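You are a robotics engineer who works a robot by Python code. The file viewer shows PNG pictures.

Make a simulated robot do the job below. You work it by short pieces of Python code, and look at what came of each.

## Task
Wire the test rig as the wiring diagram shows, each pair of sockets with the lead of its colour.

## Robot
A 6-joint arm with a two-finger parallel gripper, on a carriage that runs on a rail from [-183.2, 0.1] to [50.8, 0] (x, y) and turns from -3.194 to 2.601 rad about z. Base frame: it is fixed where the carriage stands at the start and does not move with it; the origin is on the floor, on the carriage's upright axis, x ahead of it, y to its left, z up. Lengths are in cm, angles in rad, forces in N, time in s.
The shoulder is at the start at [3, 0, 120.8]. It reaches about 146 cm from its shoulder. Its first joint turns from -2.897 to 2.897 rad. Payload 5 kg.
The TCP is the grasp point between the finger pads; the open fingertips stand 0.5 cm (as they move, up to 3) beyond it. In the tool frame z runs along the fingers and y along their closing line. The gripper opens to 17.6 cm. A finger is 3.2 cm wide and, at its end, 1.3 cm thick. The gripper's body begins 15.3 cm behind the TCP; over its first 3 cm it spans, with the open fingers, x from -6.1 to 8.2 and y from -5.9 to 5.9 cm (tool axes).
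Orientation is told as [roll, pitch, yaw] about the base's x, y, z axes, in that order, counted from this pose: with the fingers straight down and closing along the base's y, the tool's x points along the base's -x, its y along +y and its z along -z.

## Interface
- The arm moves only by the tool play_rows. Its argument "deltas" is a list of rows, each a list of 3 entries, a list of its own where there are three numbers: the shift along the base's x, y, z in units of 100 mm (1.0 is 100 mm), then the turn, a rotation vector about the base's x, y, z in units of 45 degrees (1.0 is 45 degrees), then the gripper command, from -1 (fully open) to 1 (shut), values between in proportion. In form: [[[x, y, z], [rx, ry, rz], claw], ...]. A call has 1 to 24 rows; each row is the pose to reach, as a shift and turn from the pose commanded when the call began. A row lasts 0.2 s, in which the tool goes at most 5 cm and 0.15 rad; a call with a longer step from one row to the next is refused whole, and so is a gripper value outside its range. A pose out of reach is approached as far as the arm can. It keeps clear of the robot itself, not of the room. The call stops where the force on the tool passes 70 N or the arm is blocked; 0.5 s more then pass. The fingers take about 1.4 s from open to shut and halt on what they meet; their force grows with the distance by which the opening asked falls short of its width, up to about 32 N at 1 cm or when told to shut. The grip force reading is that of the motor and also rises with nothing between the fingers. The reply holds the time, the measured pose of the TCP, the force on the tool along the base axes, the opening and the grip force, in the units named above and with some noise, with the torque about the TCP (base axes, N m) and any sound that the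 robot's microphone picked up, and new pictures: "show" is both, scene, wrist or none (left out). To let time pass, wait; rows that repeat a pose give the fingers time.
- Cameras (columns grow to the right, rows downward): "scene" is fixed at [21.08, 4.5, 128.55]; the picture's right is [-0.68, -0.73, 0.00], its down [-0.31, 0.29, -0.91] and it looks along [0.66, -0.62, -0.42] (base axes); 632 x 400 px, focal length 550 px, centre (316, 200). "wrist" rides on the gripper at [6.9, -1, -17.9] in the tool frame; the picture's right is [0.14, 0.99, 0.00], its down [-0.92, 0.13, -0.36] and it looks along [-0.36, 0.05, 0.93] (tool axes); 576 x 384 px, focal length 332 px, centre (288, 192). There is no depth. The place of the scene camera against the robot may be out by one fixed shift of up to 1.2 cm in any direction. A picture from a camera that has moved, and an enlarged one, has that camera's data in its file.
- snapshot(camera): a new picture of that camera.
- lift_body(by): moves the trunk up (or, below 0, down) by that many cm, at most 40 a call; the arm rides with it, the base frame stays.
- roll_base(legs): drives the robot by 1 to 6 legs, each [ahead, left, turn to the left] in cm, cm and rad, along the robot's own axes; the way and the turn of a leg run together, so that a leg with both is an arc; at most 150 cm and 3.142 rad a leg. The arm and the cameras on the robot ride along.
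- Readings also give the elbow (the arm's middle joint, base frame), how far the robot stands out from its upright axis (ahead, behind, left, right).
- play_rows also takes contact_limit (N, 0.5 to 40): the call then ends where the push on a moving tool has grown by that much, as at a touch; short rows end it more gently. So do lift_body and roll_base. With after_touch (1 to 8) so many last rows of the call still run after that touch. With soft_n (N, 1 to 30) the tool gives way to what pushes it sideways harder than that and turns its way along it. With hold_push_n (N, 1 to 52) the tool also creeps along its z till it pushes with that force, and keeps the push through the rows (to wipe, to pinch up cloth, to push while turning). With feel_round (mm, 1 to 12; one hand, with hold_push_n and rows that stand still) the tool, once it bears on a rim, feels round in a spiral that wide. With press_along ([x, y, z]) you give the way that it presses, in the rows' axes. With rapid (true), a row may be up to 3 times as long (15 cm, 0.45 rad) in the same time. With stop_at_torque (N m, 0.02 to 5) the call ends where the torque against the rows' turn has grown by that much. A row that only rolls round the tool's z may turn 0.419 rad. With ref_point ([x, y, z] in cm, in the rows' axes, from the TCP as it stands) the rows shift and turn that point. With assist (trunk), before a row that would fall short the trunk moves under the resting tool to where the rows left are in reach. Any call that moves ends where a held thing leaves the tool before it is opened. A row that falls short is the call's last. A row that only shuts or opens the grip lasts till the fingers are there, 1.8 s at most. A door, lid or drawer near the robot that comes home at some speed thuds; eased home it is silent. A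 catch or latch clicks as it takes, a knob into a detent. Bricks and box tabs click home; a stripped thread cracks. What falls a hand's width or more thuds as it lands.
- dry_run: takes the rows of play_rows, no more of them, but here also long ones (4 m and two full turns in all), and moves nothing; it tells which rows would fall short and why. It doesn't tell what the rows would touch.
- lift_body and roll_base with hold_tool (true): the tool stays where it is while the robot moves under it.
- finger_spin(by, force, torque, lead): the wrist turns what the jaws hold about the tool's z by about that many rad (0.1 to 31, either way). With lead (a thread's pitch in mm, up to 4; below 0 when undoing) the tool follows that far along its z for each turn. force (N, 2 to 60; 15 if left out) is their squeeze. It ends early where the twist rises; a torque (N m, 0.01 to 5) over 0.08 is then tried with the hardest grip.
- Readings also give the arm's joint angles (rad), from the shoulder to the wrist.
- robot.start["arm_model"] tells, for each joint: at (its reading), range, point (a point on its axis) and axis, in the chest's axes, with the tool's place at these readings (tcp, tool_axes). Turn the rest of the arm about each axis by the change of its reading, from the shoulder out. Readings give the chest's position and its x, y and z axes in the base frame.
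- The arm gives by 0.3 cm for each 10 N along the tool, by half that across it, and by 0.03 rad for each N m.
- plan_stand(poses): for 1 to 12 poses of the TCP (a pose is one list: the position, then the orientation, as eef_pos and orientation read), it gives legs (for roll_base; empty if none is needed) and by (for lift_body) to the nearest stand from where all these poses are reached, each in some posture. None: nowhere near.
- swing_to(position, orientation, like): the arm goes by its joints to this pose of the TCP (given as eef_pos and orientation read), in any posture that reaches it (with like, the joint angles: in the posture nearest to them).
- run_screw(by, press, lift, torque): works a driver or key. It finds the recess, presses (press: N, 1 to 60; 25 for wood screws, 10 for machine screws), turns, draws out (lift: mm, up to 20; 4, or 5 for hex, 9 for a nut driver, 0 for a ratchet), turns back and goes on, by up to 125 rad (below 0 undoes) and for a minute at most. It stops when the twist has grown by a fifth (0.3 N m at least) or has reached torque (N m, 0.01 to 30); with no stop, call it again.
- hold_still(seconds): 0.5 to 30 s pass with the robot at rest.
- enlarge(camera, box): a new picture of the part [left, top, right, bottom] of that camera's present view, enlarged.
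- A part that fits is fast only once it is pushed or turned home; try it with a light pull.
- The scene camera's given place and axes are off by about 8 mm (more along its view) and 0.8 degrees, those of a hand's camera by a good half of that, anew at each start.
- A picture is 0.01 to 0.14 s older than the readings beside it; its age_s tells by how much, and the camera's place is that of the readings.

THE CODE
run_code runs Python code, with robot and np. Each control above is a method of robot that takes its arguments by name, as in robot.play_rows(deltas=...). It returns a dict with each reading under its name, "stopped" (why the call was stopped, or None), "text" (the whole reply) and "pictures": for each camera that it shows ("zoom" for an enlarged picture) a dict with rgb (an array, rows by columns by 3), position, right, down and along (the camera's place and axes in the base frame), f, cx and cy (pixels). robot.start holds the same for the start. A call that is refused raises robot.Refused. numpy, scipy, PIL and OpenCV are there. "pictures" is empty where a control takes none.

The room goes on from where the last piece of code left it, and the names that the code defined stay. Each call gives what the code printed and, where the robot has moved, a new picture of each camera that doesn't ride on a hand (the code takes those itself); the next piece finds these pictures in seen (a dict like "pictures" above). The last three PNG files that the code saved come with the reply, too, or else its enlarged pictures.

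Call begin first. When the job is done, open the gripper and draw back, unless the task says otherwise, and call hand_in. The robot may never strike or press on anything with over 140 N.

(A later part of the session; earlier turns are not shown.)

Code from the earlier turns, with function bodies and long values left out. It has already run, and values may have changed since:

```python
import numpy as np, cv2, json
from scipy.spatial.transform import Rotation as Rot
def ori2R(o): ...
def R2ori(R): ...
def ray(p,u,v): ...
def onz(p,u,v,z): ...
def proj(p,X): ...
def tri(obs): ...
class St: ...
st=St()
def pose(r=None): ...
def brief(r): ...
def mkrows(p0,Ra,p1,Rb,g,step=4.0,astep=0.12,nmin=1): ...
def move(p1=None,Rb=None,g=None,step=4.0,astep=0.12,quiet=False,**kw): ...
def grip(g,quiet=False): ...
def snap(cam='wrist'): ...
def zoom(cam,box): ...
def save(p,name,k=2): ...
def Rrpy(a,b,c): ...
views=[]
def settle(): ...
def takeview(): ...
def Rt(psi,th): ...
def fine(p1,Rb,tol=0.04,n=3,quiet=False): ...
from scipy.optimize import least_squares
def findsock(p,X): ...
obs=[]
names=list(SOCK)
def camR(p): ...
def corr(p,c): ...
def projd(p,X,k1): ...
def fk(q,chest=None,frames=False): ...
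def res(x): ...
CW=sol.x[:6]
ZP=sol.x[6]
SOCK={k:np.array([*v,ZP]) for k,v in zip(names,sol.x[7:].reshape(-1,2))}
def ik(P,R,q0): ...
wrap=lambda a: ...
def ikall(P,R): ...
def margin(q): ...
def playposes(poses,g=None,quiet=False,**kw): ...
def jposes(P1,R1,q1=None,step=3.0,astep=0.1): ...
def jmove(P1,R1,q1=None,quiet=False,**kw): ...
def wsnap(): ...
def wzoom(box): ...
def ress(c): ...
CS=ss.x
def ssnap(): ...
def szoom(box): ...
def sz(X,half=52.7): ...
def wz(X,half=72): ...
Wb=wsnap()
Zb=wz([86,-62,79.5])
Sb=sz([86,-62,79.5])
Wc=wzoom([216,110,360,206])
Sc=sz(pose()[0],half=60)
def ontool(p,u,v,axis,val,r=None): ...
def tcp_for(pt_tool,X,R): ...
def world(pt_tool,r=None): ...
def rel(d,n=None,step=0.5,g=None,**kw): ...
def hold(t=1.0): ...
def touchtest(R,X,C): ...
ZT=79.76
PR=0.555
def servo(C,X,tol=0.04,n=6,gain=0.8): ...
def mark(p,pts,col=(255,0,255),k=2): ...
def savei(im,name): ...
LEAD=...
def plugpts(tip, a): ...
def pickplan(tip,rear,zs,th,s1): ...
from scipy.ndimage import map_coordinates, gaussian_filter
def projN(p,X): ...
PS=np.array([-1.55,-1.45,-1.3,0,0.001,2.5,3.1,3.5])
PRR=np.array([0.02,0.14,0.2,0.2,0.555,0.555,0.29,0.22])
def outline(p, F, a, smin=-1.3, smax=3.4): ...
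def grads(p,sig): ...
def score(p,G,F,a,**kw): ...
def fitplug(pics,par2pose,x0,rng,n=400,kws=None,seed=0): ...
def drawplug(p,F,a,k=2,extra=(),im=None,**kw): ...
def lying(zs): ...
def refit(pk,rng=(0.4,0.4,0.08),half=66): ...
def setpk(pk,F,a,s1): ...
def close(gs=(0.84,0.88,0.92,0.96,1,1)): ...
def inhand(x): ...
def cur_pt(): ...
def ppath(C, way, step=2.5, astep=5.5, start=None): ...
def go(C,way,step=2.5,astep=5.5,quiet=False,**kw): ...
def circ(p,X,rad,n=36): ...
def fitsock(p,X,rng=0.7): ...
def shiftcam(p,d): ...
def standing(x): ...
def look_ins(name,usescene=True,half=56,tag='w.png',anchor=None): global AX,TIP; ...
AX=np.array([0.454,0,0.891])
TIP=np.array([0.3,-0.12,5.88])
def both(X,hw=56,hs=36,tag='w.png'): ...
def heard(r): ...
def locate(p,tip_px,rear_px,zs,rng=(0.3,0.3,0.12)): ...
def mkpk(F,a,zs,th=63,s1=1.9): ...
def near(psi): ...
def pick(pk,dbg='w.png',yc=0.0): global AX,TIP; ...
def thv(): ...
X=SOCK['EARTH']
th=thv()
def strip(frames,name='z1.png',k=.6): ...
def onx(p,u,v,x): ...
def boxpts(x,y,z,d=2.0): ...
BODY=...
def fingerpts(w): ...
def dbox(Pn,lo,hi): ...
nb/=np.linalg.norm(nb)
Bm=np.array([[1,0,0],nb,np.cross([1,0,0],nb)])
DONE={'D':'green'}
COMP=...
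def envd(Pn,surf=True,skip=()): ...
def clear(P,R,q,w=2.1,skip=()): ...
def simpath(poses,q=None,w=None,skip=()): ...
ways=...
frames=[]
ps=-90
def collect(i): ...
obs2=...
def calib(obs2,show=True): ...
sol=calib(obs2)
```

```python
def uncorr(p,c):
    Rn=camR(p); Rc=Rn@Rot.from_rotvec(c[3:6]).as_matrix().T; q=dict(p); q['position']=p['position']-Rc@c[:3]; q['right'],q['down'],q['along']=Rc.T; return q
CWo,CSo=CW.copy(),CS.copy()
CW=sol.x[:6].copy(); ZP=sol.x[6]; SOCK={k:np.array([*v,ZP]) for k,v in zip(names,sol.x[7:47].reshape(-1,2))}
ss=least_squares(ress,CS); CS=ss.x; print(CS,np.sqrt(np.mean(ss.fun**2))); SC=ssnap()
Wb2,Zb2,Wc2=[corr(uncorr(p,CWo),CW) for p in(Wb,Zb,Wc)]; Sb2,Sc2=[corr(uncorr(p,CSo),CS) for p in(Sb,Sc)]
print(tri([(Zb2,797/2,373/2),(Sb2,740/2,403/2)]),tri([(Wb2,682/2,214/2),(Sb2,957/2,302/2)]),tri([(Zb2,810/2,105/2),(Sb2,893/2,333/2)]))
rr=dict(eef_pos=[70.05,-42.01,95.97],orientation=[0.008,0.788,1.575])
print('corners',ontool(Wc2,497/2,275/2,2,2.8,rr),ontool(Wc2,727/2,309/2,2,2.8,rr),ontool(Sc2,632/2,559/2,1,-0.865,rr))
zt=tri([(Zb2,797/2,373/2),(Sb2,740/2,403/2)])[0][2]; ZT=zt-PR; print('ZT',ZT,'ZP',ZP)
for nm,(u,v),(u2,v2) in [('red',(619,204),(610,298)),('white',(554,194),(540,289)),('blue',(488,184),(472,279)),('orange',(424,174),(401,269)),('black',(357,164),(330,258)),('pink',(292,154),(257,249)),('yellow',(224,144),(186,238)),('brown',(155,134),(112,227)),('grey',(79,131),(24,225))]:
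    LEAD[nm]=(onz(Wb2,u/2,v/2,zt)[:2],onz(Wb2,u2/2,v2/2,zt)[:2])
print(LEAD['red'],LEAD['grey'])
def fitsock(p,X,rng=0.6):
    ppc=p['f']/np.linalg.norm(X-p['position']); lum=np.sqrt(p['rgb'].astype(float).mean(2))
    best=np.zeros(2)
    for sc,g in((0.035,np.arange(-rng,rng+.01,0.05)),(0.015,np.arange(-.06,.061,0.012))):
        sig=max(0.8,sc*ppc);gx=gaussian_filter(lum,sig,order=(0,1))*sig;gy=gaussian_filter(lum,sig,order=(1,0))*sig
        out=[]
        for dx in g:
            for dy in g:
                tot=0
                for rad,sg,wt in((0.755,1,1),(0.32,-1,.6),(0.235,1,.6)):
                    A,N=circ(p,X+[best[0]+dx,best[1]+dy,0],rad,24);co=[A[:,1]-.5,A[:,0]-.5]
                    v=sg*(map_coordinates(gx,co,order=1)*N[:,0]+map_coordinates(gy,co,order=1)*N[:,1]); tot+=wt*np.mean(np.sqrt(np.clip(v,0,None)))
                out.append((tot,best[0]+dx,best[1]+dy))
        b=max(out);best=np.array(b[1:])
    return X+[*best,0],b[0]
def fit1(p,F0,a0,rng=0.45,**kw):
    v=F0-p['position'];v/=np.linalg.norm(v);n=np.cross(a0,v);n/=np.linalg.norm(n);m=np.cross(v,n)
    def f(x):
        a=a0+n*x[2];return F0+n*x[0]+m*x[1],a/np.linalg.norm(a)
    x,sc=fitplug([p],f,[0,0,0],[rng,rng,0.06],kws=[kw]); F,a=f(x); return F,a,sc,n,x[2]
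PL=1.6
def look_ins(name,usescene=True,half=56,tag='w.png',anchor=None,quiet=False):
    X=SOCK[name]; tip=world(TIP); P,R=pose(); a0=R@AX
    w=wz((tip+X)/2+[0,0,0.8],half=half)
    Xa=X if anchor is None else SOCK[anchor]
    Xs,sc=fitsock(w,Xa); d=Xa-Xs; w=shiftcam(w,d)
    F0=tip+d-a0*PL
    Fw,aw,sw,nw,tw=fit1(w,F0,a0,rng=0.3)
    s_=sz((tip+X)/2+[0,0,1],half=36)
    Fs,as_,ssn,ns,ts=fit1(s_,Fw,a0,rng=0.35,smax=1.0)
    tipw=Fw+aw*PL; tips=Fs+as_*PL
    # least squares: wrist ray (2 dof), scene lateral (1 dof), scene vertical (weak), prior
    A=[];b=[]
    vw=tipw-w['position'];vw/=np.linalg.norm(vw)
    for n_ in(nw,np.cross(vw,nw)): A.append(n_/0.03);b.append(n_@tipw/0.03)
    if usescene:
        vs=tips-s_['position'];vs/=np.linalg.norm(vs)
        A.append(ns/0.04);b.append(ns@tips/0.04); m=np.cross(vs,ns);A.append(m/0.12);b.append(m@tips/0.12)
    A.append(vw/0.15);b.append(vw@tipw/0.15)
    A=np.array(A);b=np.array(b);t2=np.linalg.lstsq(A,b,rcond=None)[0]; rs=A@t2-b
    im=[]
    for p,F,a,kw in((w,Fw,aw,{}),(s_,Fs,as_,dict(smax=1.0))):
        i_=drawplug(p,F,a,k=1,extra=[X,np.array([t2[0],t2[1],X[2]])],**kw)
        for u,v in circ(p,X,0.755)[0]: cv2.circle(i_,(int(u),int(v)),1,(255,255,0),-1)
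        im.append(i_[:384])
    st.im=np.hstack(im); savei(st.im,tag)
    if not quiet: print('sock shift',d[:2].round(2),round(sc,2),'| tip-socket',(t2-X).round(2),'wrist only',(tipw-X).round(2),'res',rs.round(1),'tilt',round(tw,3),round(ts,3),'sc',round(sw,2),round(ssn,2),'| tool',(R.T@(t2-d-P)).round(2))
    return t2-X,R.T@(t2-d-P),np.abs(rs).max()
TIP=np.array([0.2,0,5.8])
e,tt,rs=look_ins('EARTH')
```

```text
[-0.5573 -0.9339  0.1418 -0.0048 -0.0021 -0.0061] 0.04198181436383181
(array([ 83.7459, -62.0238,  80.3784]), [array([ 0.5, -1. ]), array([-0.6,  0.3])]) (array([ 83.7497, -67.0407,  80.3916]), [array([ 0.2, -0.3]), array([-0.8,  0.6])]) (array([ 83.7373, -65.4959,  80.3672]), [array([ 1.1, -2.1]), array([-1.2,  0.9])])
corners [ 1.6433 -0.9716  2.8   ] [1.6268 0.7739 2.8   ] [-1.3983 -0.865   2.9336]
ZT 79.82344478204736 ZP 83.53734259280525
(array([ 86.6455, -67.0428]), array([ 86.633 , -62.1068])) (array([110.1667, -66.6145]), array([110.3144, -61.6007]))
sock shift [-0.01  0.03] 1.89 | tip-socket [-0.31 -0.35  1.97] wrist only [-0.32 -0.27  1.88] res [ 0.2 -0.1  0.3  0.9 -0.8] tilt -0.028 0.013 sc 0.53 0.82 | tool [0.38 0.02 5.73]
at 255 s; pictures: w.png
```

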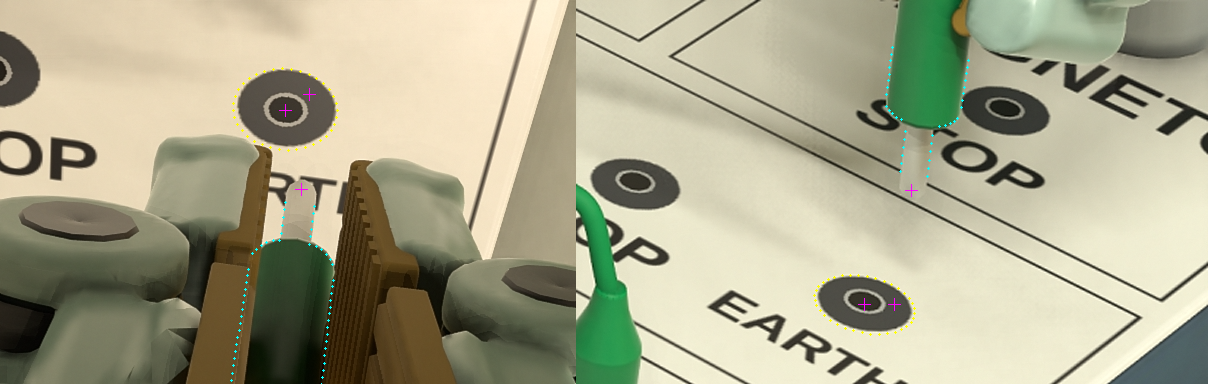

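```python
C1=np.array([-1.62,-0.08,2.85]); C2=np.array([1.7,-0.08,2.85])
def setpk(pk,F,a,s1):
    pk['tip']=F+a*1.55;pk['a']=a;X=F-a*s1;X[2]=pk['zs'];pk['X']=X
def align(name,usescene=True,hs=(1.1,0.65),anchor=None):
    global TIP
    e,tt,rs=look_ins(name,usescene,anchor=anchor)
    if np.linalg.norm(tt-TIP)>0.6 or rs>3.5: print('DOUBTFUL FIT'); return False
    TIP=(tt+TIP)/2
    for h in list(hs)+[None,None,None]:
        if h is None:
            if np.linalg.norm(e[:2])<0.1: break
            h=max(0.45,e[2]-0.05)
        g=0.9 if np.linalg.norm(e[:2])>0.4 else 0.65
        r=rel([-e[0]*g,-e[1]*g,h-e[2]],step=0.25,contact_limit=4);settle()
        if r['stopped']: print('STOP',r['stopped']); return False
        e,tt,rs=look_ins(name,usescene,anchor=anchor)
        if np.linalg.norm(tt-TIP)>0.5 or rs>3.5: print('DOUBTFUL FIT'); return False
        TIP=(tt+TIP)/2
    st.e=e
    return np.linalg.norm(e[:2])<0.16
def push(name,fmax=16):
    e=st.e; z0=world(TIP)[2]-e[2]; f0=hold(1); snapd=False; log=[]
    r=rel([-e[0]*.4,-e[1]*.4,-(e[2]-0.1)],step=0.15,contact_limit=4)
    for i in range(22):
        r=rel([0,0,-0.15],n=1); h=heard(r); f=hold(0.5)-f0; h+=heard(st.last); dep=z0-world(TIP)[2]
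        log.append('%.2f:%.1f%s'%(dep,f[2],'*' if h else '')); snapd|=any('snap' in x for x in h)
        if dep<0.35 and f[2]>5: print('BLOCKED',log,f); rel([0,0,0.9],step=0.3); settle(); return False
        if np.hypot(f[0],f[1])>8: print('SIDE LOAD',log,f); return False
        if (snapd and f[2]>11) or f[2]>fmax: break
    print(' '.join(log),'| snap',snapd,'f',f.round(1),'C2 gap',round(world(C2)[2]-ZP,2))
    zb=world(TIP)[2]
    if not snapd:
        rel([0,0,0.3],n=2); settle(); return False
    for i in range(10):
        r=rel([0,0,0.25 if f[2]>7 else 0.08],n=1); f=hold(0.5)-f0
        if f[2]<-1.2: break
    rise=world(TIP)[2]-zb; print('pull',f.round(1),'rise',round(rise,2),heard(r))
    rel([0,0,-0.2],n=2); print('rest',(hold(0.5)-f0).round(1))
    return rise<0.08
def release(name,back=5,g=0.78):
    DONE[name]=1
    grip(g,quiet=True);f0=hold(0.5)
    P,R=pose(); r=rel(-R[:,2]*back,step=0.5,contact_limit=4);settle()
    if r['stopped']: print('STOP',r['stopped'])
ok=align('EARTH'); savei(st.im,'z1.png')
if ok: ok=push('EARTH')
if ok:
    release('EARTH'); P,R=pose(); rel(-R[:,2]*5+[0,0,4],step=1.5);settle()
both(SOCK['EARTH']+[0,0,2],hw=72,hs=53)
```

```text
sock shift [-0.01  0.03] 1.86 | tip-socket [-0.31 -0.35  1.97] wrist only [-0.33 -0.27  1.88] res [ 0.3 -0.1  0.3  0.9 -0.8] tilt -0.029 0.014 sc 0.53 0.82 | tool [0.38 0.03 5.73]
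sock shift [-0.07 -0.13] 1.95 | tip-socket [-0.02 -0.07  1.2 ] wrist only [-0.03 -0.01  1.13] res [ 0.  -0.   0.   0.5 -0.6] tilt -0.021 0.018 sc 0.57 0.85 | tool [0.51 0.04 5.74]
sock shift [ 0.   -0.06] 1.91 | tip-socket [ 0.04 -0.16  0.38] wrist only [ 0.   -0.14  0.34] res [ 1.2 -0.5  1.7  1.7 -0.3] tilt -0.041 0.019 sc 0.52 0.83 | tool [0.64 0.08 5.78]
sock shift [-0.1  -0.02] 1.93 | tip-socket [ 0.04 -0.02  0.34] wrist only [-0.01  0.02  0.28] res [ 1.3 -0.5  1.7  1.9 -0.5] tilt -0.036 0.019 sc 0.53 0.83 | tool [ 0.79 -0.11  5.78]
-0.12:0.1 0.13:-0.1 0.30:0.1 0.29:0.4 0.60:0.7 0.65:1.1 0.84:2.3 0.83:1.6 1.16:1.4 1.16:3.2 1.31:4.7 1.38:6.3 1.45:8.8 1.61:7.1 1.75:7.1* 1.79:9.4 1.80:12.9 | snap True f [-1.7 -1.8 12.9] C2 gap 0.35
pull [-1.  -1.2 -3.5] rise 0.01 []
rest [-0.8 -0.7  2.2]
at 289 s; pictures: scene, z1.png, w.png
```

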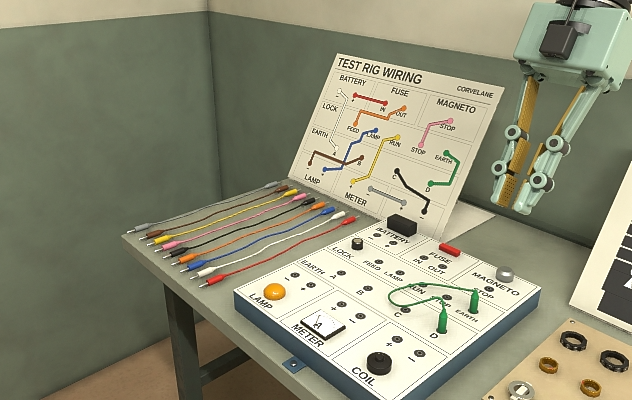

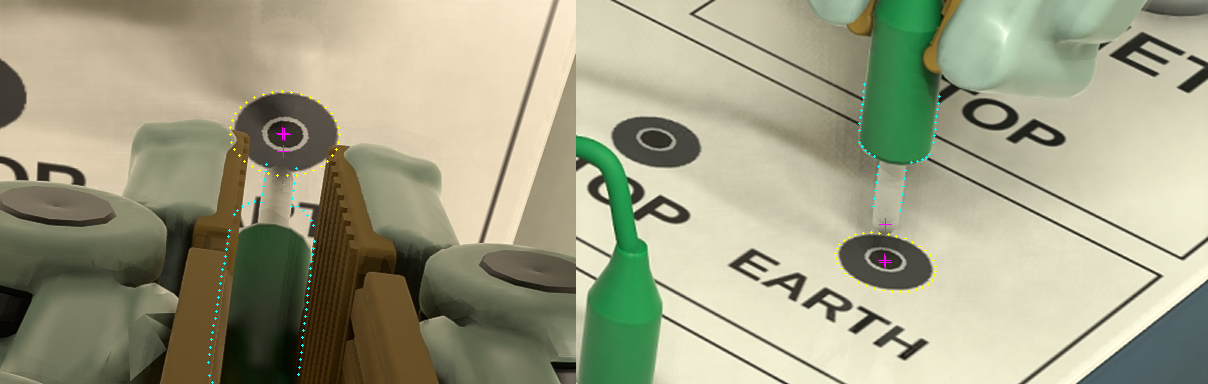

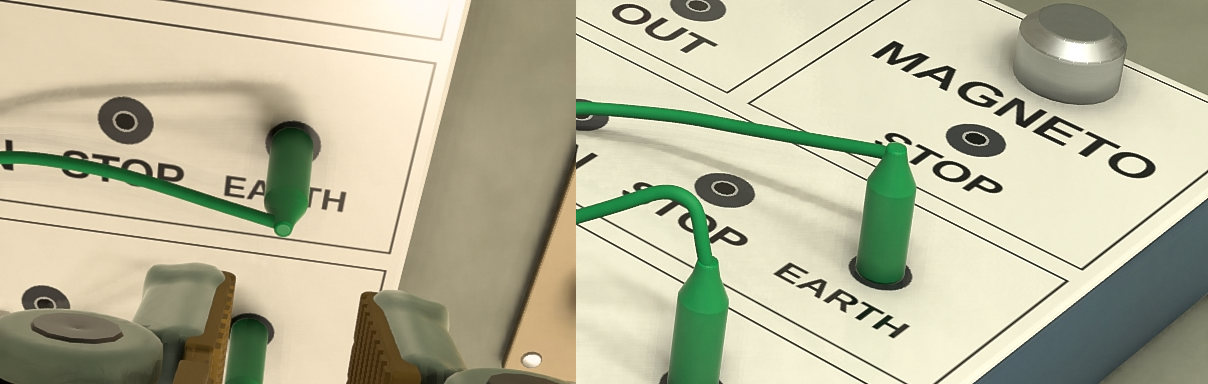

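```python
def hover1(col,th=63,g=0.81):
    t,r_=LEAD[col]; t=np.array([*t,ZT+PR]);r_=np.array([*r_,ZT+PR]);a=(t-r_)/np.linalg.norm(t-r_);F=(t+r_)/2+a*0.93
    pk=mkpk(F,a,ZT,th=th); return pk
def winding(way):
    # add the multiple of 360 to psi that keeps the joints in range
    best=None
    for k in(0,-1,1):
        X0=world(C1);ps0,th0=cur_pt();off=360*np.round((ps0-way[0][1])/360)+360*k
        out=ppath(C1,[(X,p+off,t) for X,p,t in way],start=(X0,ps0,th0)); sm=simpath(out)
        if sm['ok'] and sm['jump']<0.6: return out,sm
        print(k,sm)
def gow(way,step=2.5):
    res_=winding(way); assert res_
    playposes(res_[0],quiet=True); settle(); print('at',world(C1).round(2),np.round(cur_pt(),1),st.last['joint angles'],res_[1]['near'])
pk=hover1('pink')
go(C1,[([62,-48,104],-90,10)])
save(wsnap(),'z1.png',1.5)
st.grip=0.81
gow([([90,-52,100],pk['psi'],50),(pk['X']+[0,1,8],pk['psi'],pk['th']),(pk['X']+[0,0,2.2],pk['psi'],pk['th'])])
F,a,im=refit(pk,half=80); setpk(pk,F,a,1.9); print(pk['X']-world(C1),st.last['gripper_width']); savei(im,'w.png')
```

```text
at [ 62.17 -47.89 103.85] [-90.1   9.9] [0.635, 0.578, 0.0, 1.861, -0.239, 0.609, -2.012] w 1.93 F [0.16, -0.06, -0.21]
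at [101.17 -63.72  82.18] [-90.4  63.3] [0.316, 1.407, 0.0, 0.873, -1.382, 1.051, -0.99] {}
refit shift [-0.04  0.12  0.  ] yaw -90.0 score 1.0
[ 0.0223  0.2517 -2.3588] 1.66
at 297 s; pictures: scene, z1.png, w.png
```

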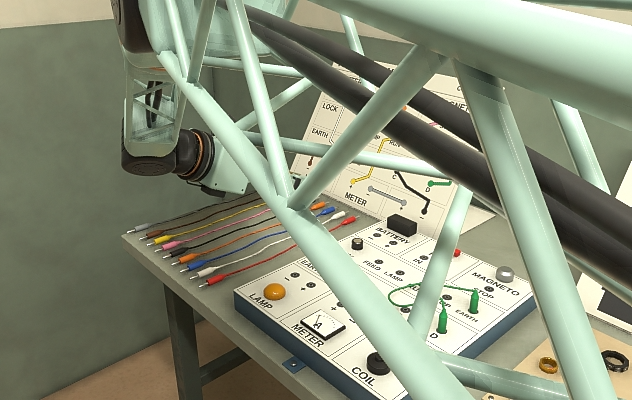

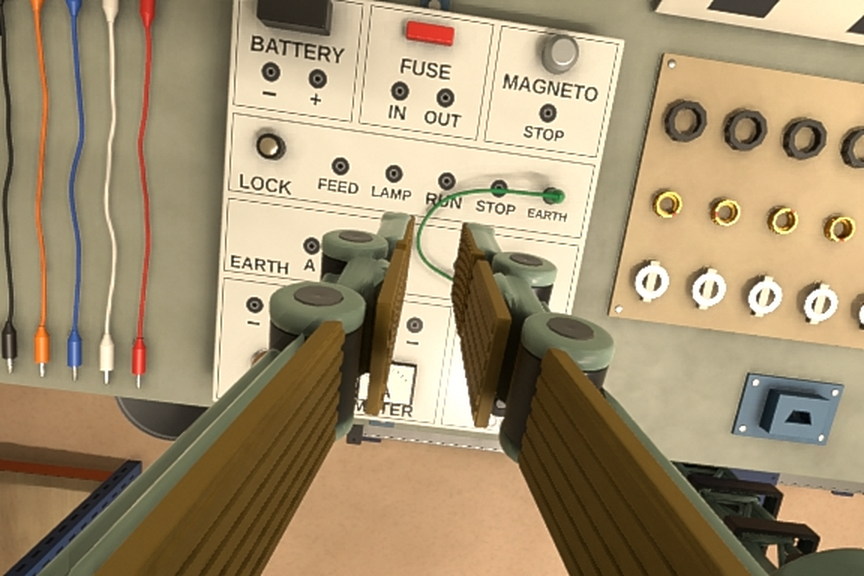

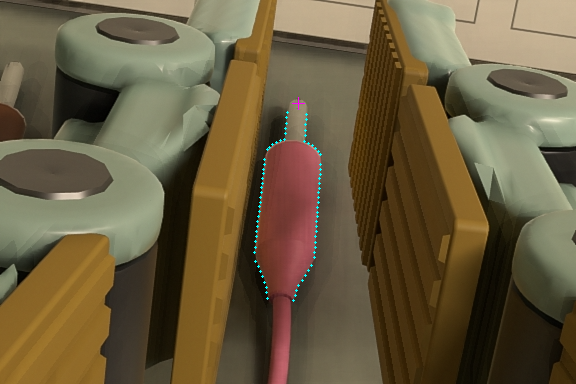

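```python
ok=pick(pk,yc=-0.03); print(ok)
def liftlead(pk):
    X=world(C1);ps,th=cur_pt()
    go(C1,[(X+[0,0.5,3],ps,th)],step=0.7,quiet=True)
    go(C1,[(X+[0,7,14],ps,th),(X+[-1,17,26],ps,th),(X+[-2,22,35],ps,th)],step=2)
if ok: liftlead(pk)
```

```text
refit shift [ 0.12 -0.05  0.  ] yaw -90.1 score 1.01
err before descent [ 0.13  0.   -1.23]
refit shift [-0.01 -0.08  0.  ] yaw -90.0 score 0.96
touch True [-0.1 -0.4  0.6] err [ 0.11 -0.15 -0.22]
refit shift [-0.05  0.1   0.  ] yaw -89.8 score 0.94
after trim [ 0.08  0.04 -0.22]
pos [101.11, -61.72, 82.77] ori [0.01, 1.105, 1.573] F [0.0, 0.5, 0.6] T [0.0, -0.01, 0.01] w 1.0 gf 29.5 stop None [0.02 0.3  0.1 ]
TIP [ 0.26 -0.05  5.83] AX [0.449 0.    0.893]
True
at [ 99.17 -41.54 114.96] [-90.6  63.5] [0.103, 0.948, 0.0, 1.215, -1.22, 1.248, -1.061] w 1.0 F [0.01, -0.03, -0.3]
at 313 s; pictures: scene, w.png
```

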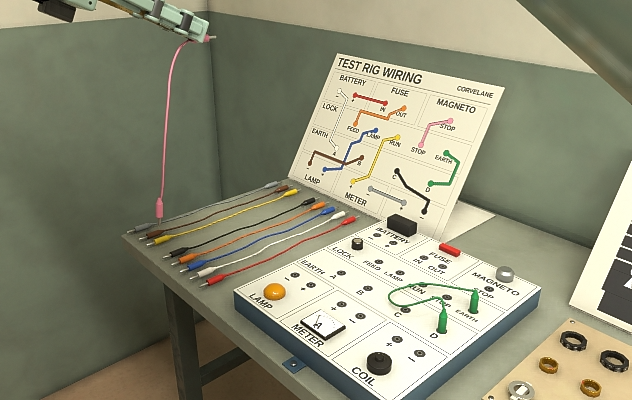

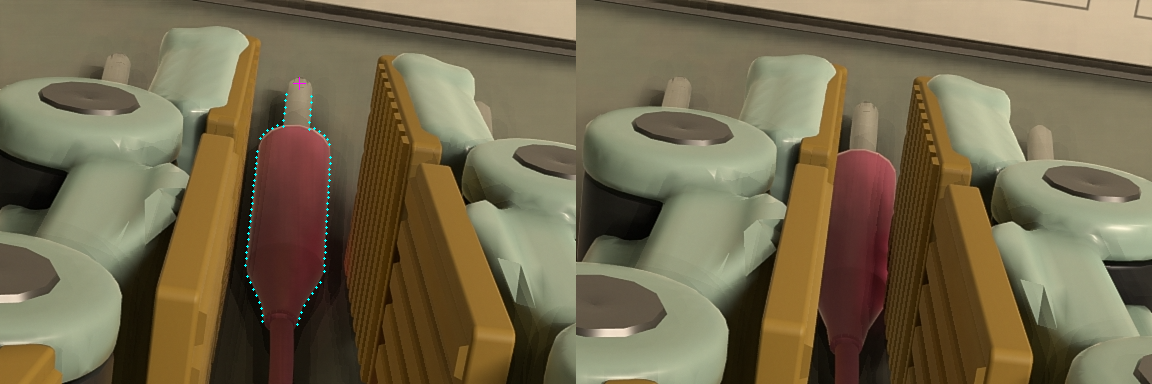

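```python
ZT=79.98
def rimscore(p,G,F,a):
    v=F-p['position']; v/=np.linalg.norm(v); n=np.cross(a,v); n/=np.linalg.norm(n); m=np.cross(n,a)
    if n@p['right']<0: n=-n
    sg=1 if (projN(p,F+m*0.1)-projN(p,F))@(projN(p,F+a*0.1)-projN(p,F))>0 else -1
    t=np.radians(np.linspace(-35,75,24))
    A=[F+PR*(np.outer(np.sin(t),n)+sg*np.outer(np.cos(t),m))];B=[F+PR*(np.outer(np.sin(t+.02),n)+sg*np.outer(np.cos(t+.02),m))]
    for ss,sn in((np.linspace(0.1,1.7,14),1),(np.linspace(-1.25,-0.55,5),1),(np.linspace(-1.25,-0.55,5),-1),(np.linspace(2.8,3.4,4),1),(np.linspace(2.8,3.4,4),-1)):
        A.append(F-np.outer(ss,a)+sn*np.outer(np.interp(ss,PS,PRR),n));B.append(F-np.outer(ss+.02,a)+sn*np.outer(np.interp(ss+.02,PS,PRR),n))
    pts=projN(p,np.vstack(A));T=projN(p,np.vstack(B))-pts;T/=np.linalg.norm(T,axis=1)[:,None];nr=np.stack([-T[:,1],T[:,0]],1);co=[pts[:,1]-.5,pts[:,0]-.5]
    g=np.stack([map_coordinates(G[0][...,c],co,order=1)*nr[:,0]+map_coordinates(G[1][...,c],co,order=1)*nr[:,1] for c in range(4)],1)
    return np.mean(np.sqrt(np.linalg.norm(g,axis=1)+0.01)),pts
def inhand(hc=0.52):
    global TIP
    P,R=pose(); up=np.array([AX[2],0,-AX[0]]); base=C1*[1,0,1]+up*hc
    w=wz(P+R@(base+AX*1.2),half=52); G=grads(w,1.6)
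    best=max((rimscore(w,G,P+R@(base+AX*s_+[0,y,0]),R@AX)[0],s_,y) for s_ in np.arange(1.4,2.5,0.025) for y in np.arange(-0.3,0.25,0.015))
    F=base+AX*best[1]+[0,best[2],0]; TIP=F+AX*PL
    im=w['rgb'].copy()
    for u,v in rimscore(w,G,P+R@F,R@AX)[1]: cv2.circle(im,(int(u),int(v)),1,(0,255,255),-1)
    print('inhand s1 %.2f y %.2f score %.2f'%(best[1],best[2],best[0]),'TIP',TIP.round(2)); return im
im=inhand(); savei(im,'w.png')
th=thv()
go(TIP,[([80,-47,119],-100,25),([64,-56,115],-170,th)],step=2);hold(2)
S1=szoom([230,0,610,300]);W1=wsnap(); save(S1,'z1.png',1);save(W1,'z2.png',1)
```

```text
inhand s1 1.57 y -0.09 score 0.91 TIP [ 0.27 -0.09  5.45]
at [ 63.8  -55.86 114.95] [-170.1  -26.6] [0.927, 0.485, 0.0, 1.775, 0.618, 0.761, -1.531] w 1.0 F [-0.07, -0.12, 0.58]
at 328 s; pictures: scene, w.png, z1.png, z2.png
```

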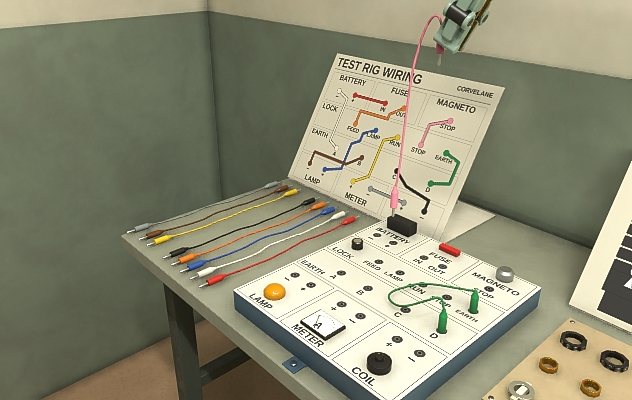

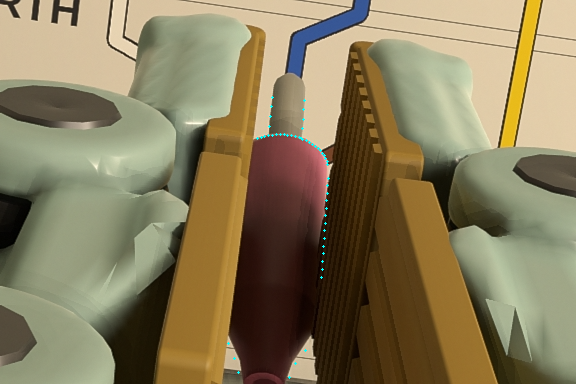

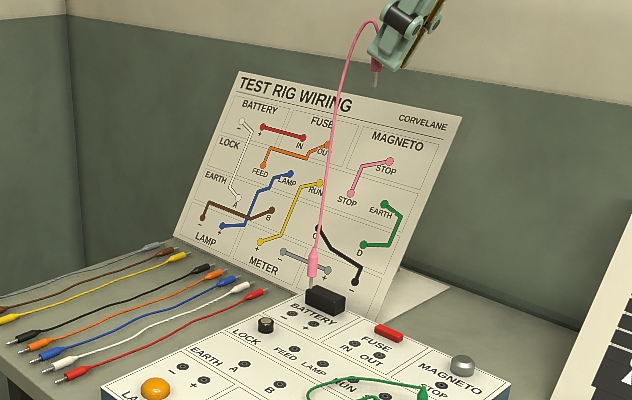

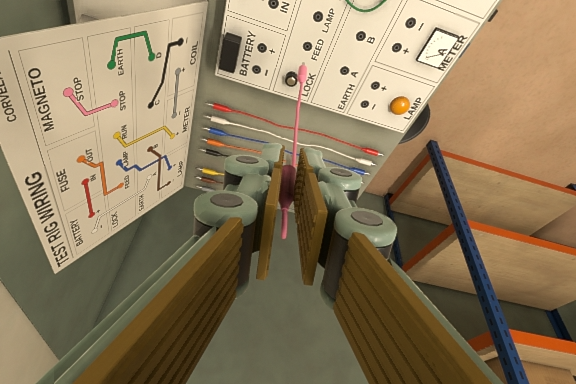

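```python
H,rs=tri([(S1,311,290),(W1,304,59)]); off=H-world(TIP); print(H,rs,off)
T=np.array([67.5,-57,ZP]); b=T-off
frames=[]
def rec(): frames.append(szoom([280,150,560,400])['rgb'])
for way in([(b+[0,0,1.0],-170,th)],[(b+[0,2,-1.0],-170,th),(b+[0,5,-3.5],-170,th)],[(b+[-0.5,7,-7],-170,th)],[(b+[-5,3,-14],-170,th)],[(SOCK['MSTOP']+[0,0,6],-170,th),(SOCK['MSTOP']+[0,0,2],-170,th)]):
    go(TIP,way,step=1.2); rec()
strip(frames,k=.7)
e,tt,rs=look_ins('MSTOP')
```

```text
[ 68.1313 -53.9526  91.503 ] [array([1.8, 1.1]), array([0.2, 2.1])] [  4.3197   1.9108 -23.4493]
at [ 63.31 -58.95 107.93] [-170.   -26.9] [0.962, 0.576, 0.0, 1.78, 0.689, 0.703, -1.651] w 1.0 F [0.38, 0.08, -0.3]
at [ 63.18 -53.95 103.46] [-170.   -26.6] [0.918, 0.574, 0.0, 1.916, 0.817, 0.576, -1.777] w 1.0 F [0.01, 0.32, 0.04]
at [ 62.66 -51.84 100.1 ] [-169.9  -26.7] [0.911, 0.599, 0.0, 1.972, 0.916, 0.531, -1.88] w 1.0 F [-0.02, 0.1, 0.11]
at [ 58.26 -55.92  92.98] [-170.2  -26.6] [0.991, 0.695, 0.0, 1.986, 1.049, 0.492, -2.11] w 1.0 F [0.31, -0.18, -0.29]
at [ 53.65 -59.41  85.47] [-170.2  -26.7] [1.073, 0.803, 0.0, 1.977, 1.171, 0.48, -2.335] w 1.0 F [0.13, -0.05, -0.06]
sock shift [-0.04  0.  ] 2.21 | tip-socket [-0.14  0.06  1.82] wrist only [-0.21  0.04  1.9 ] res [-0.  -0.3  0.4  0.3  0.7] tilt -0.005 -0.0 sc 0.48 0.69 | tool [0.29 0.01 5.56]
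at 341 s; pictures: scene, w.png
```

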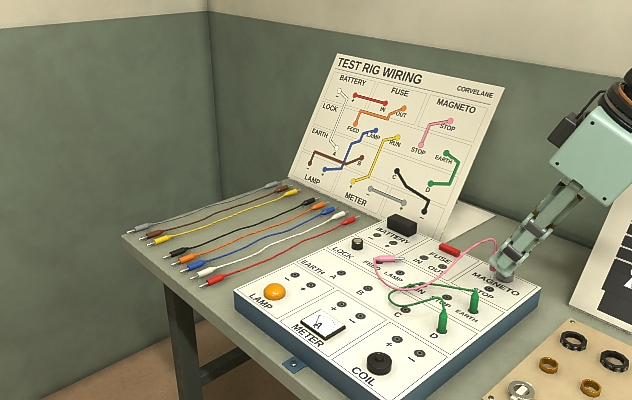

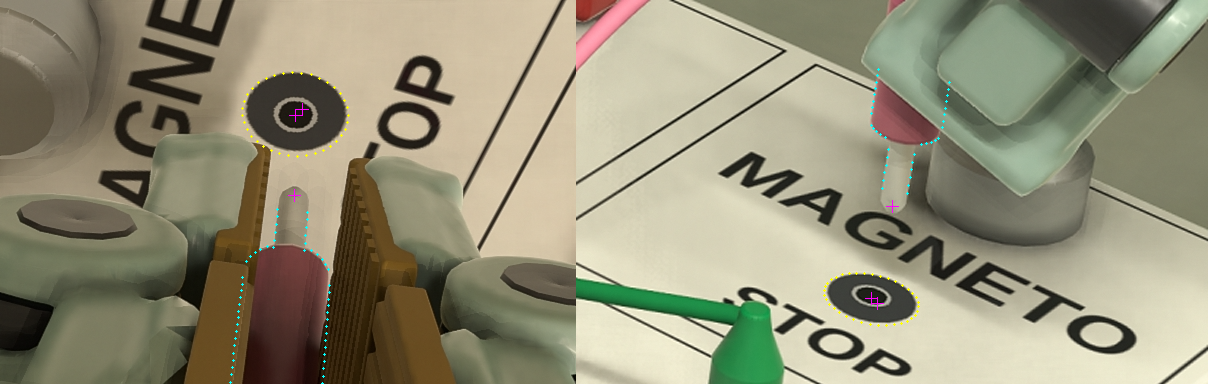

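```python
def look_ins(name,usescene=True,half=56,tag='w.png',anchor=None,quiet=False):
    X=SOCK[name]; tip=world(TIP); P,R=pose(); a0=R@AX
    w=wz((tip+X)/2+[0,0,0.8],half=half)
    Xa=X if anchor is None else SOCK[anchor]
    Xs,sc=fitsock(w,Xa,rng=0.45); d=Xa-Xs; w=shiftcam(w,d)
    tipw=tip+d; Fw=tipw-a0*PL
    vw=tipw-w['position'];vw/=np.linalg.norm(vw); nw=np.cross(a0,vw);nw/=np.linalg.norm(nw)
    s_=sz((tip+X)/2+[0,0,1],half=36)
    A=[];b=[]
    for n_ in(nw,np.cross(vw,nw)): A.append(n_/0.04);b.append(n_@tipw/0.04)
    A.append(vw/0.1);b.append(vw@tipw/0.1)
    Fs,as_,ssn,ts=Fw,a0,0,0
    if usescene:
        Fs,as_,ssn,ns,ts=fit1(s_,Fw,a0,rng=0.22,smax=0.8); tips=Fs+as_*PL
        vs=tips-s_['position'];vs/=np.linalg.norm(vs)
        A.append(ns/0.05);b.append(ns@tips/0.05); m=np.cross(vs,ns);A.append(m/0.15);b.append(m@tips/0.15)
    A=np.array(A);b=np.array(b);t2=np.linalg.lstsq(A,b,rcond=None)[0]; rs=A@t2-b
    im=[]
    for p,F,a,kw in((w,Fw,a0,{}),(s_,Fs,as_,dict(smax=0.8))):
        i_=drawplug(p,F,a,k=1,extra=[X,np.array([t2[0],t2[1],X[2]])],**kw)
        for u,v in circ(p,X,0.755)[0]: cv2.circle(i_,(int(u),int(v)),1,(255,255,0),-1)
        im.append(i_[:384])
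    st.im=np.hstack(im); savei(st.im,tag); st.socksc=sc
    tt=TIP+R.T@(vw*(vw@(t2-tipw)))
    if not quiet: print('shift',d[:2].round(2),round(sc,2),'| off',(t2-X).round(2),'res',np.abs(rs).max().round(1),'tilt',round(ts,3),'sc',round(ssn,2),'| tool',tt.round(2))
    return t2-X,tt,np.abs(rs).max()+(9 if sc<1.1 else 0)
def insert(name,usescene=True,anchor=None,back=5):
    P,R=pose(); sm=simpath([(P+SOCK[name]-[0,0,1.6]-world(TIP),R)],w=1.93); print(sm['near'],sm['margin'])
    if not sm['ok']: print('NOT CLEAR'); return False
    ok=align(name,usescene,anchor=anchor); im=st.im
    if ok: ok=push(name)
    if ok: release(name,back=back)
    savei(im,'w.png'); print('INSERTED' if ok else 'NOT INSERTED'); return ok
if insert('MSTOP'):
    P,R=pose(); rel(-R[:,2]*5+[0,0,5],step=1.5);settle()
Sx=sz([64,-54,85],half=80); save(Sx,'z1.png',1.5)
```

```text
{'finger-mag': 0.4} 0.57
shift [-0.04  0.  ] 2.26 | off [-0.11 -0.03  1.88] res 0.7 tilt -0.002 sc 0.73 | tool [ 0.25 -0.09  5.52]
shift [-0.14 -0.01] 2.28 | off [-0.04  0.05  1.11] res 0.9 tilt -0.003 sc 0.75 | tool [ 0.24 -0.08  5.57]
shift [-0.08  0.05] 2.12 | off [-0.07  0.15  0.77] res 0.1 tilt -0.007 sc 0.78 | tool [ 0.25 -0.09  5.54]
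shift [-0.07  0.05] 2.17 | off [ 0.07 -0.01  0.58] res 0.5 tilt -0.005 sc 0.81 | tool [ 0.26 -0.09  5.49]
-0.16:0.3 0.02:0.6 0.24:0.3 0.32:2.3 0.57:2.3 0.67:1.8 0.90:2.2 0.95:4.2 0.92:5.0 1.04:7.1 1.31:8.0 1.36:7.2 1.41:6.6* 1.43:10.0 1.51:12.8 | snap True f [-0.7  1.9 12.8] C2 gap 0.17
pull [-2.1  1.7 -1.8] rise 0.01 []
rest [-0.3  1.1  2.3]
INSERTED
at 373 s; pictures: scene, w.png, z1.png
```

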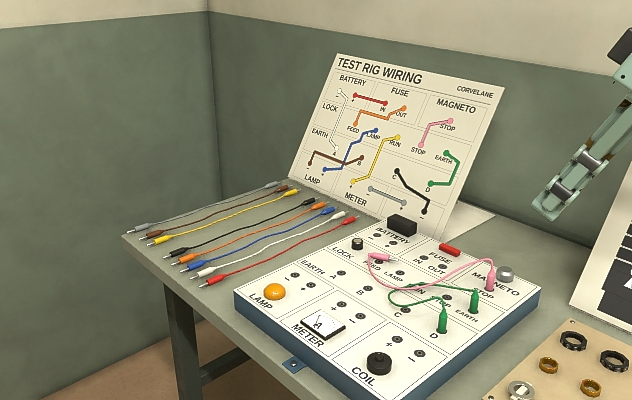

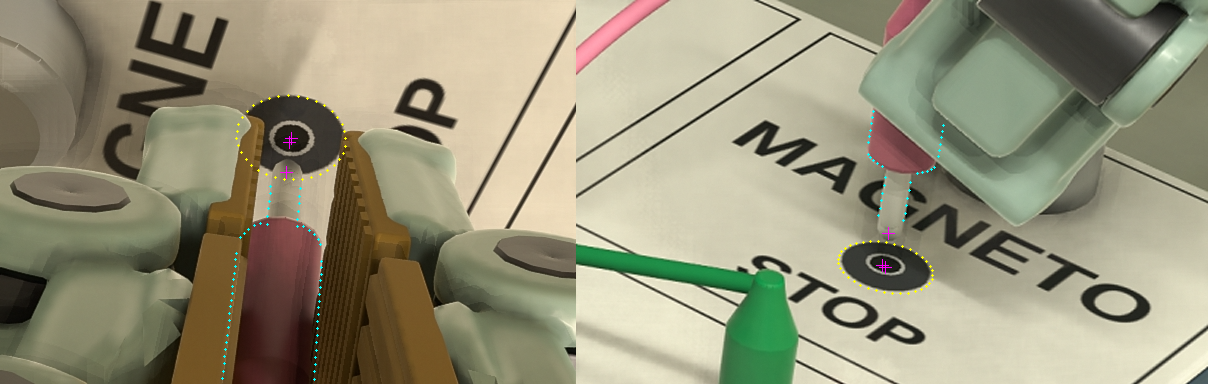

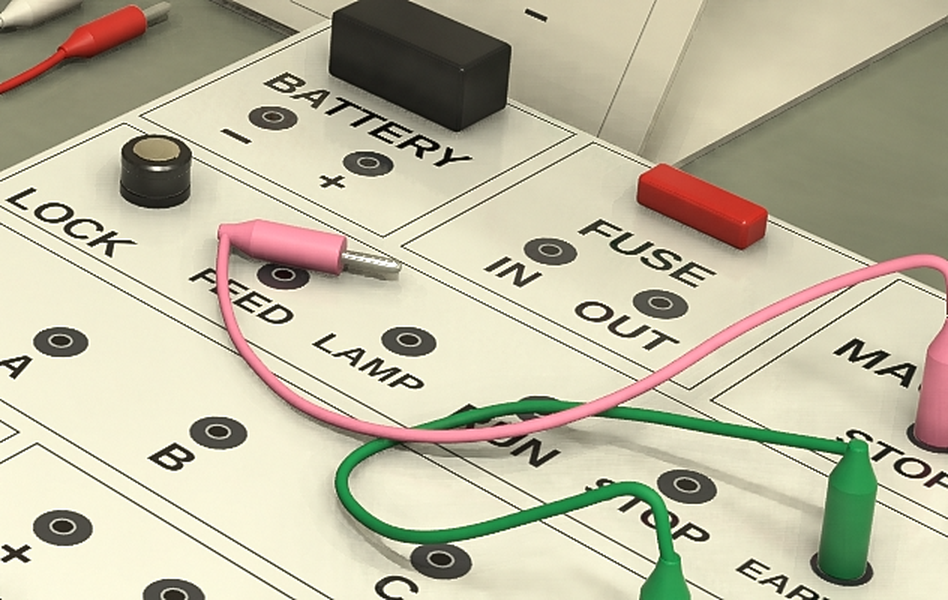

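```python
F,a=locate(Sx,(403/1.5,269/1.5),(220/1.5,235/1.5),ZP)
def planpick(F,a,zs,ths=(63,60,56,52),g=0.78):
    for th in ths:
        pk=mkpk(F,a,zs,th=th,s1=2.0+ (np.cos(np.radians(th))-0.454)*3.3)
        R=Rt(pk['psi'],th);P=tcp_for(C1,pk['X'],R)
        for q in ikall(P,R)[:1]:
            sm=simpath([(P,R)],q=q,w=8.8*(1-g)); print(th,sm)
            if sm['ok']: return pk
pk=planpick(F,a,ZP)
```

```text
len 4.98 F [ 68.6  -54.35  84.09] yaw -152.3 score 0.84
63 {'ok': False, 'margin': 0.31, 'jump': 0.0, 'min6': 1.7, 'q': array([ 0.39,  1.37,  0.  ,  0.93, -0.76,  1.7 , -0.61]), 'near': {'finger-lock': -0.4}}
60 {'ok': False, 'margin': 0.36, 'jump': 0.0, 'min6': 1.65, 'q': array([ 0.39,  1.34,  0.  ,  0.96, -0.73,  1.65, -0.61]), 'near': {'finger-lock': -0.4}}
56 {'ok': False, 'margin': 0.43, 'jump': 0.0, 'min6': 1.58, 'q': array([ 0.4 ,  1.3 ,  0.  ,  1.02, -0.7 ,  1.58, -0.6 ]), 'near': {'finger-lock': -0.3}}
52 {'ok': False, 'margin': 0.5, 'jump': 0.0, 'min6': 1.51, 'q': array([ 0.41,  1.26,  0.  ,  1.06, -0.66,  1.51, -0.6 ]), 'near': {'finger-lock': -0.2}}
at 373 s; pictures: none, as the robot has not moved
```

```python
pk=mkpk(F,a,ZP,th=25,s1=2.2)
st.grip=0.76
gow([([56,-56,102],-160,0),(pk['X']+[0,0,8],pk['psi'],pk['th']),(pk['X']+[0,0,2.2],pk['psi'],pk['th'])])
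R=Rt(pk['psi'],25);print(simpath([(tcp_for(C1,pk['X'],R),R)]))
F,a,im=refit(pk,half=80); setpk(pk,F,a,2.2); print(pk['X']-world(C1),st.last['gripper_width']); savei(np.hstack([im,sz(F,half=60)['rgb'][:384]]),'w.png')
```

```text
at [ 70.49 -53.28  85.87] [-152.2   25. ] [0.531, 1.014, 0.0, 1.395, -0.436, 1.016, -0.73] {}
{'ok': True, 'margin': 1.01, 'jump': 0.03, 'min6': 1.0, 'q': array([ 0.53,  1.04,  0.  ,  1.39, -0.44,  1.  , -0.72]), 'near': {'finger-lock': 0.9}}
refit shift [0.13 0.02 0.  ] yaw -153.9 score 0.91
[ 0.2096 -0.0895 -2.3354] 2.12
at 378 s; pictures: scene, w.png
```

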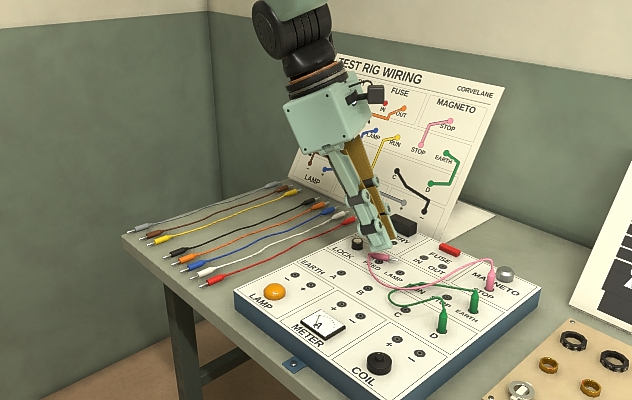

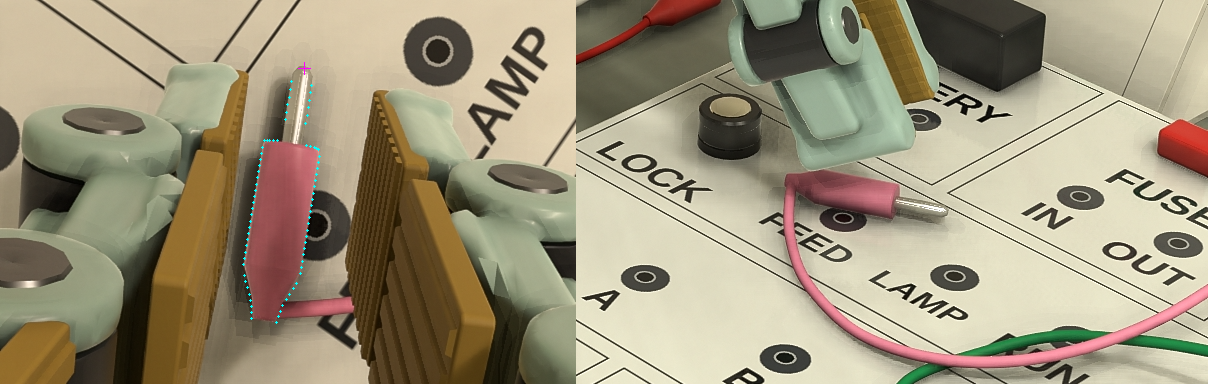

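```python
def putdown(Xc,psi,zs,g=0.72):
    th=cur_pt()[1]; X0=world(C1)
    go(C1,[(X0+[0,0,1.2],cur_pt()[0],th)],step=0.5,quiet=True)
    Xc=np.array([*Xc[:2],zs])
    go(C1,[(Xc+[0,0,1.2],near(psi),th),(Xc+[0,0,0.5],near(psi),th)],step=1.0)
    r=rel([0,0,-0.8],step=0.08,contact_limit=3); rel([0,0,0.04],n=1);settle()
    grip(g,quiet=True); hold(1); rel([0,0,4],step=0.6); hold(1.5)
ok=pick(pk); print(ok)
if ok:
    putdown([69.0,-50.3],-105,ZP)
    Sx=sz([66,-52,85],half=80); save(Sx,'z1.png',1.5)
```

```text
refit shift [-0.1   0.07  0.  ] yaw -153.6 score 0.91
err before descent [-0.15  0.05 -1.18]
refit shift [ 0.12 -0.1   0.  ] yaw -153.7 score 0.89
touch True [-0.1 -0.2  0.5] err [ 0.15 -0.15 -0.12]
refit shift [ 0.1  -0.03  0.  ] yaw -153.6 score 0.88
after trim [ 0.24 -0.04 -0.1 ]
pos [70.31, -53.45, 86.89] ori [-0.004, 0.436, 0.484] F [-0.1, 0.2, 0.4] T [0.0, 0.0, -0.02] w 1.01 gf 31.9 stop None [-0.22  0.09 -0.08]
TIP [ 1.88 -0.05  3.97] AX [0.906 0.    0.422]
True
at [ 68.98 -50.32  84.04] [-105.1   24.8] [0.49, 0.901, 0.0, 1.778, -0.904, 0.548, -0.995] w 1.01 F [-0.02, -0.46, -0.15]
at 399 s; pictures: scene, w.png, z1.png
```

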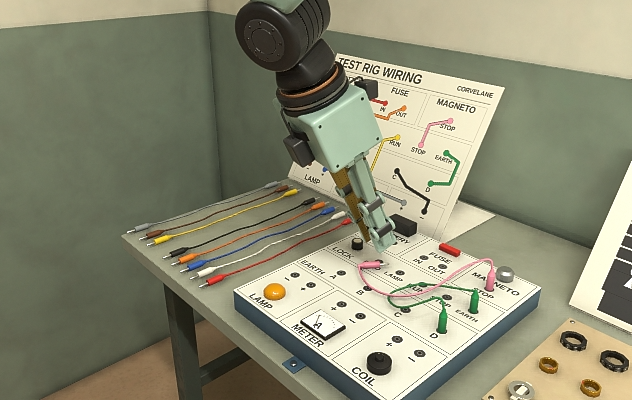

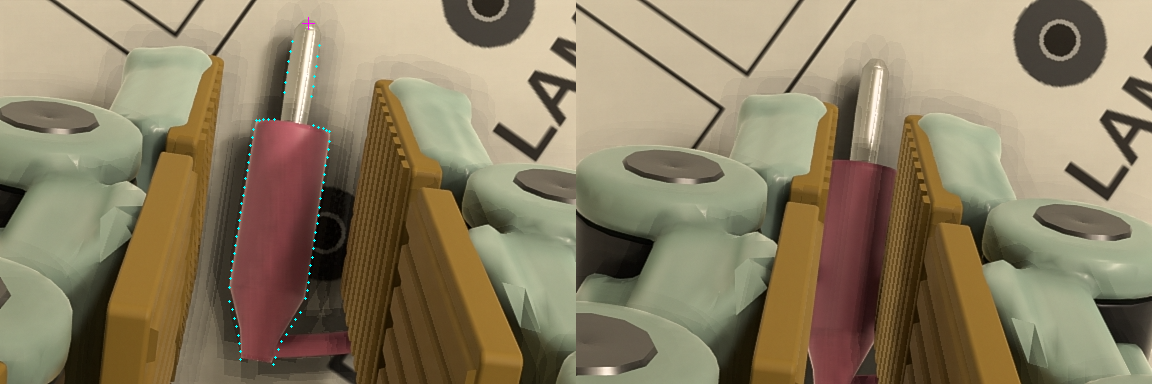

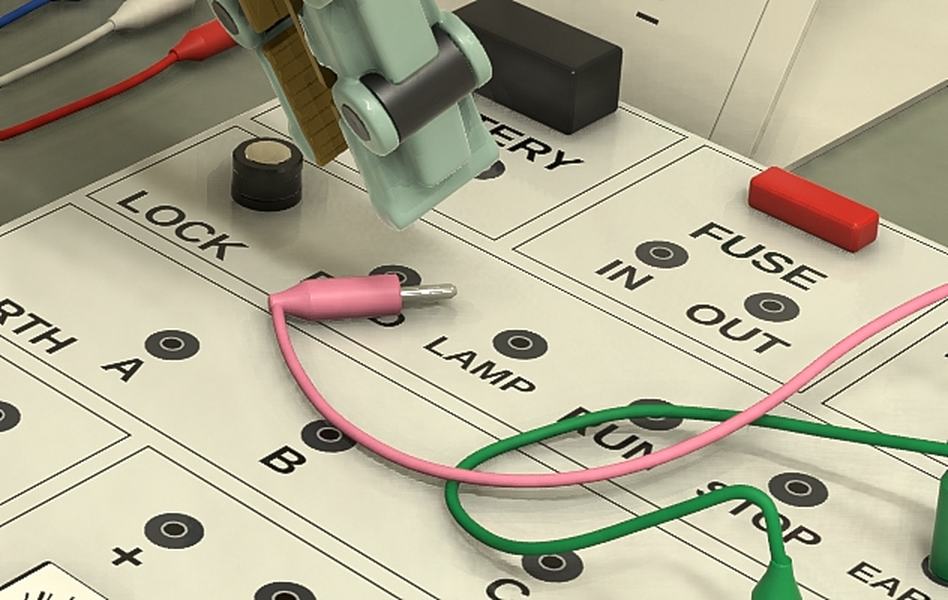

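```python
F,a=locate(Sx,(458/1.5,290/1.5),(271/1.5,302/1.5),ZP)
pk=planpick(F,a,ZP)
def hover(pk,g=0.78,via=(),half=85):
    st.grip=g
    gow(list(via)+[(pk['X']+[0,0,7]-pk['a']*2,pk['psi'],pk['th']),(pk['X']+[0,0,2.2],pk['psi'],pk['th'])])
    F,a,im=refit(pk,half=half); setpk(pk,F,a,pk['s1']); print(pk['X']-world(C1),st.last['gripper_width']); savei(np.hstack([im,sz(F,half=60)['rgb'][:384]]),'w.png')
if pk: hover(pk)
```

```text
len 4.97 F [ 68.44 -51.87  84.09] yaw -123.9 score 0.84
63 {'ok': True, 'margin': 0.72, 'jump': 0.0, 'min6': 1.29, 'q': array([ 0.28,  1.18,  0.  ,  1.48, -1.08,  1.29, -0.47]), 'near': {'body-lamp': 3.4}}
at [ 69.47 -50.22  85.77] [-124.    62.8] [0.281, 1.152, 0.0, 1.497, -1.073, 1.295, -0.49] {}
refit shift [-0.03 -0.11  0.  ] yaw -124.8 score 0.88
[ 0.073  -0.1131 -2.2287] 1.93
at 402 s; pictures: scene, w.png
```

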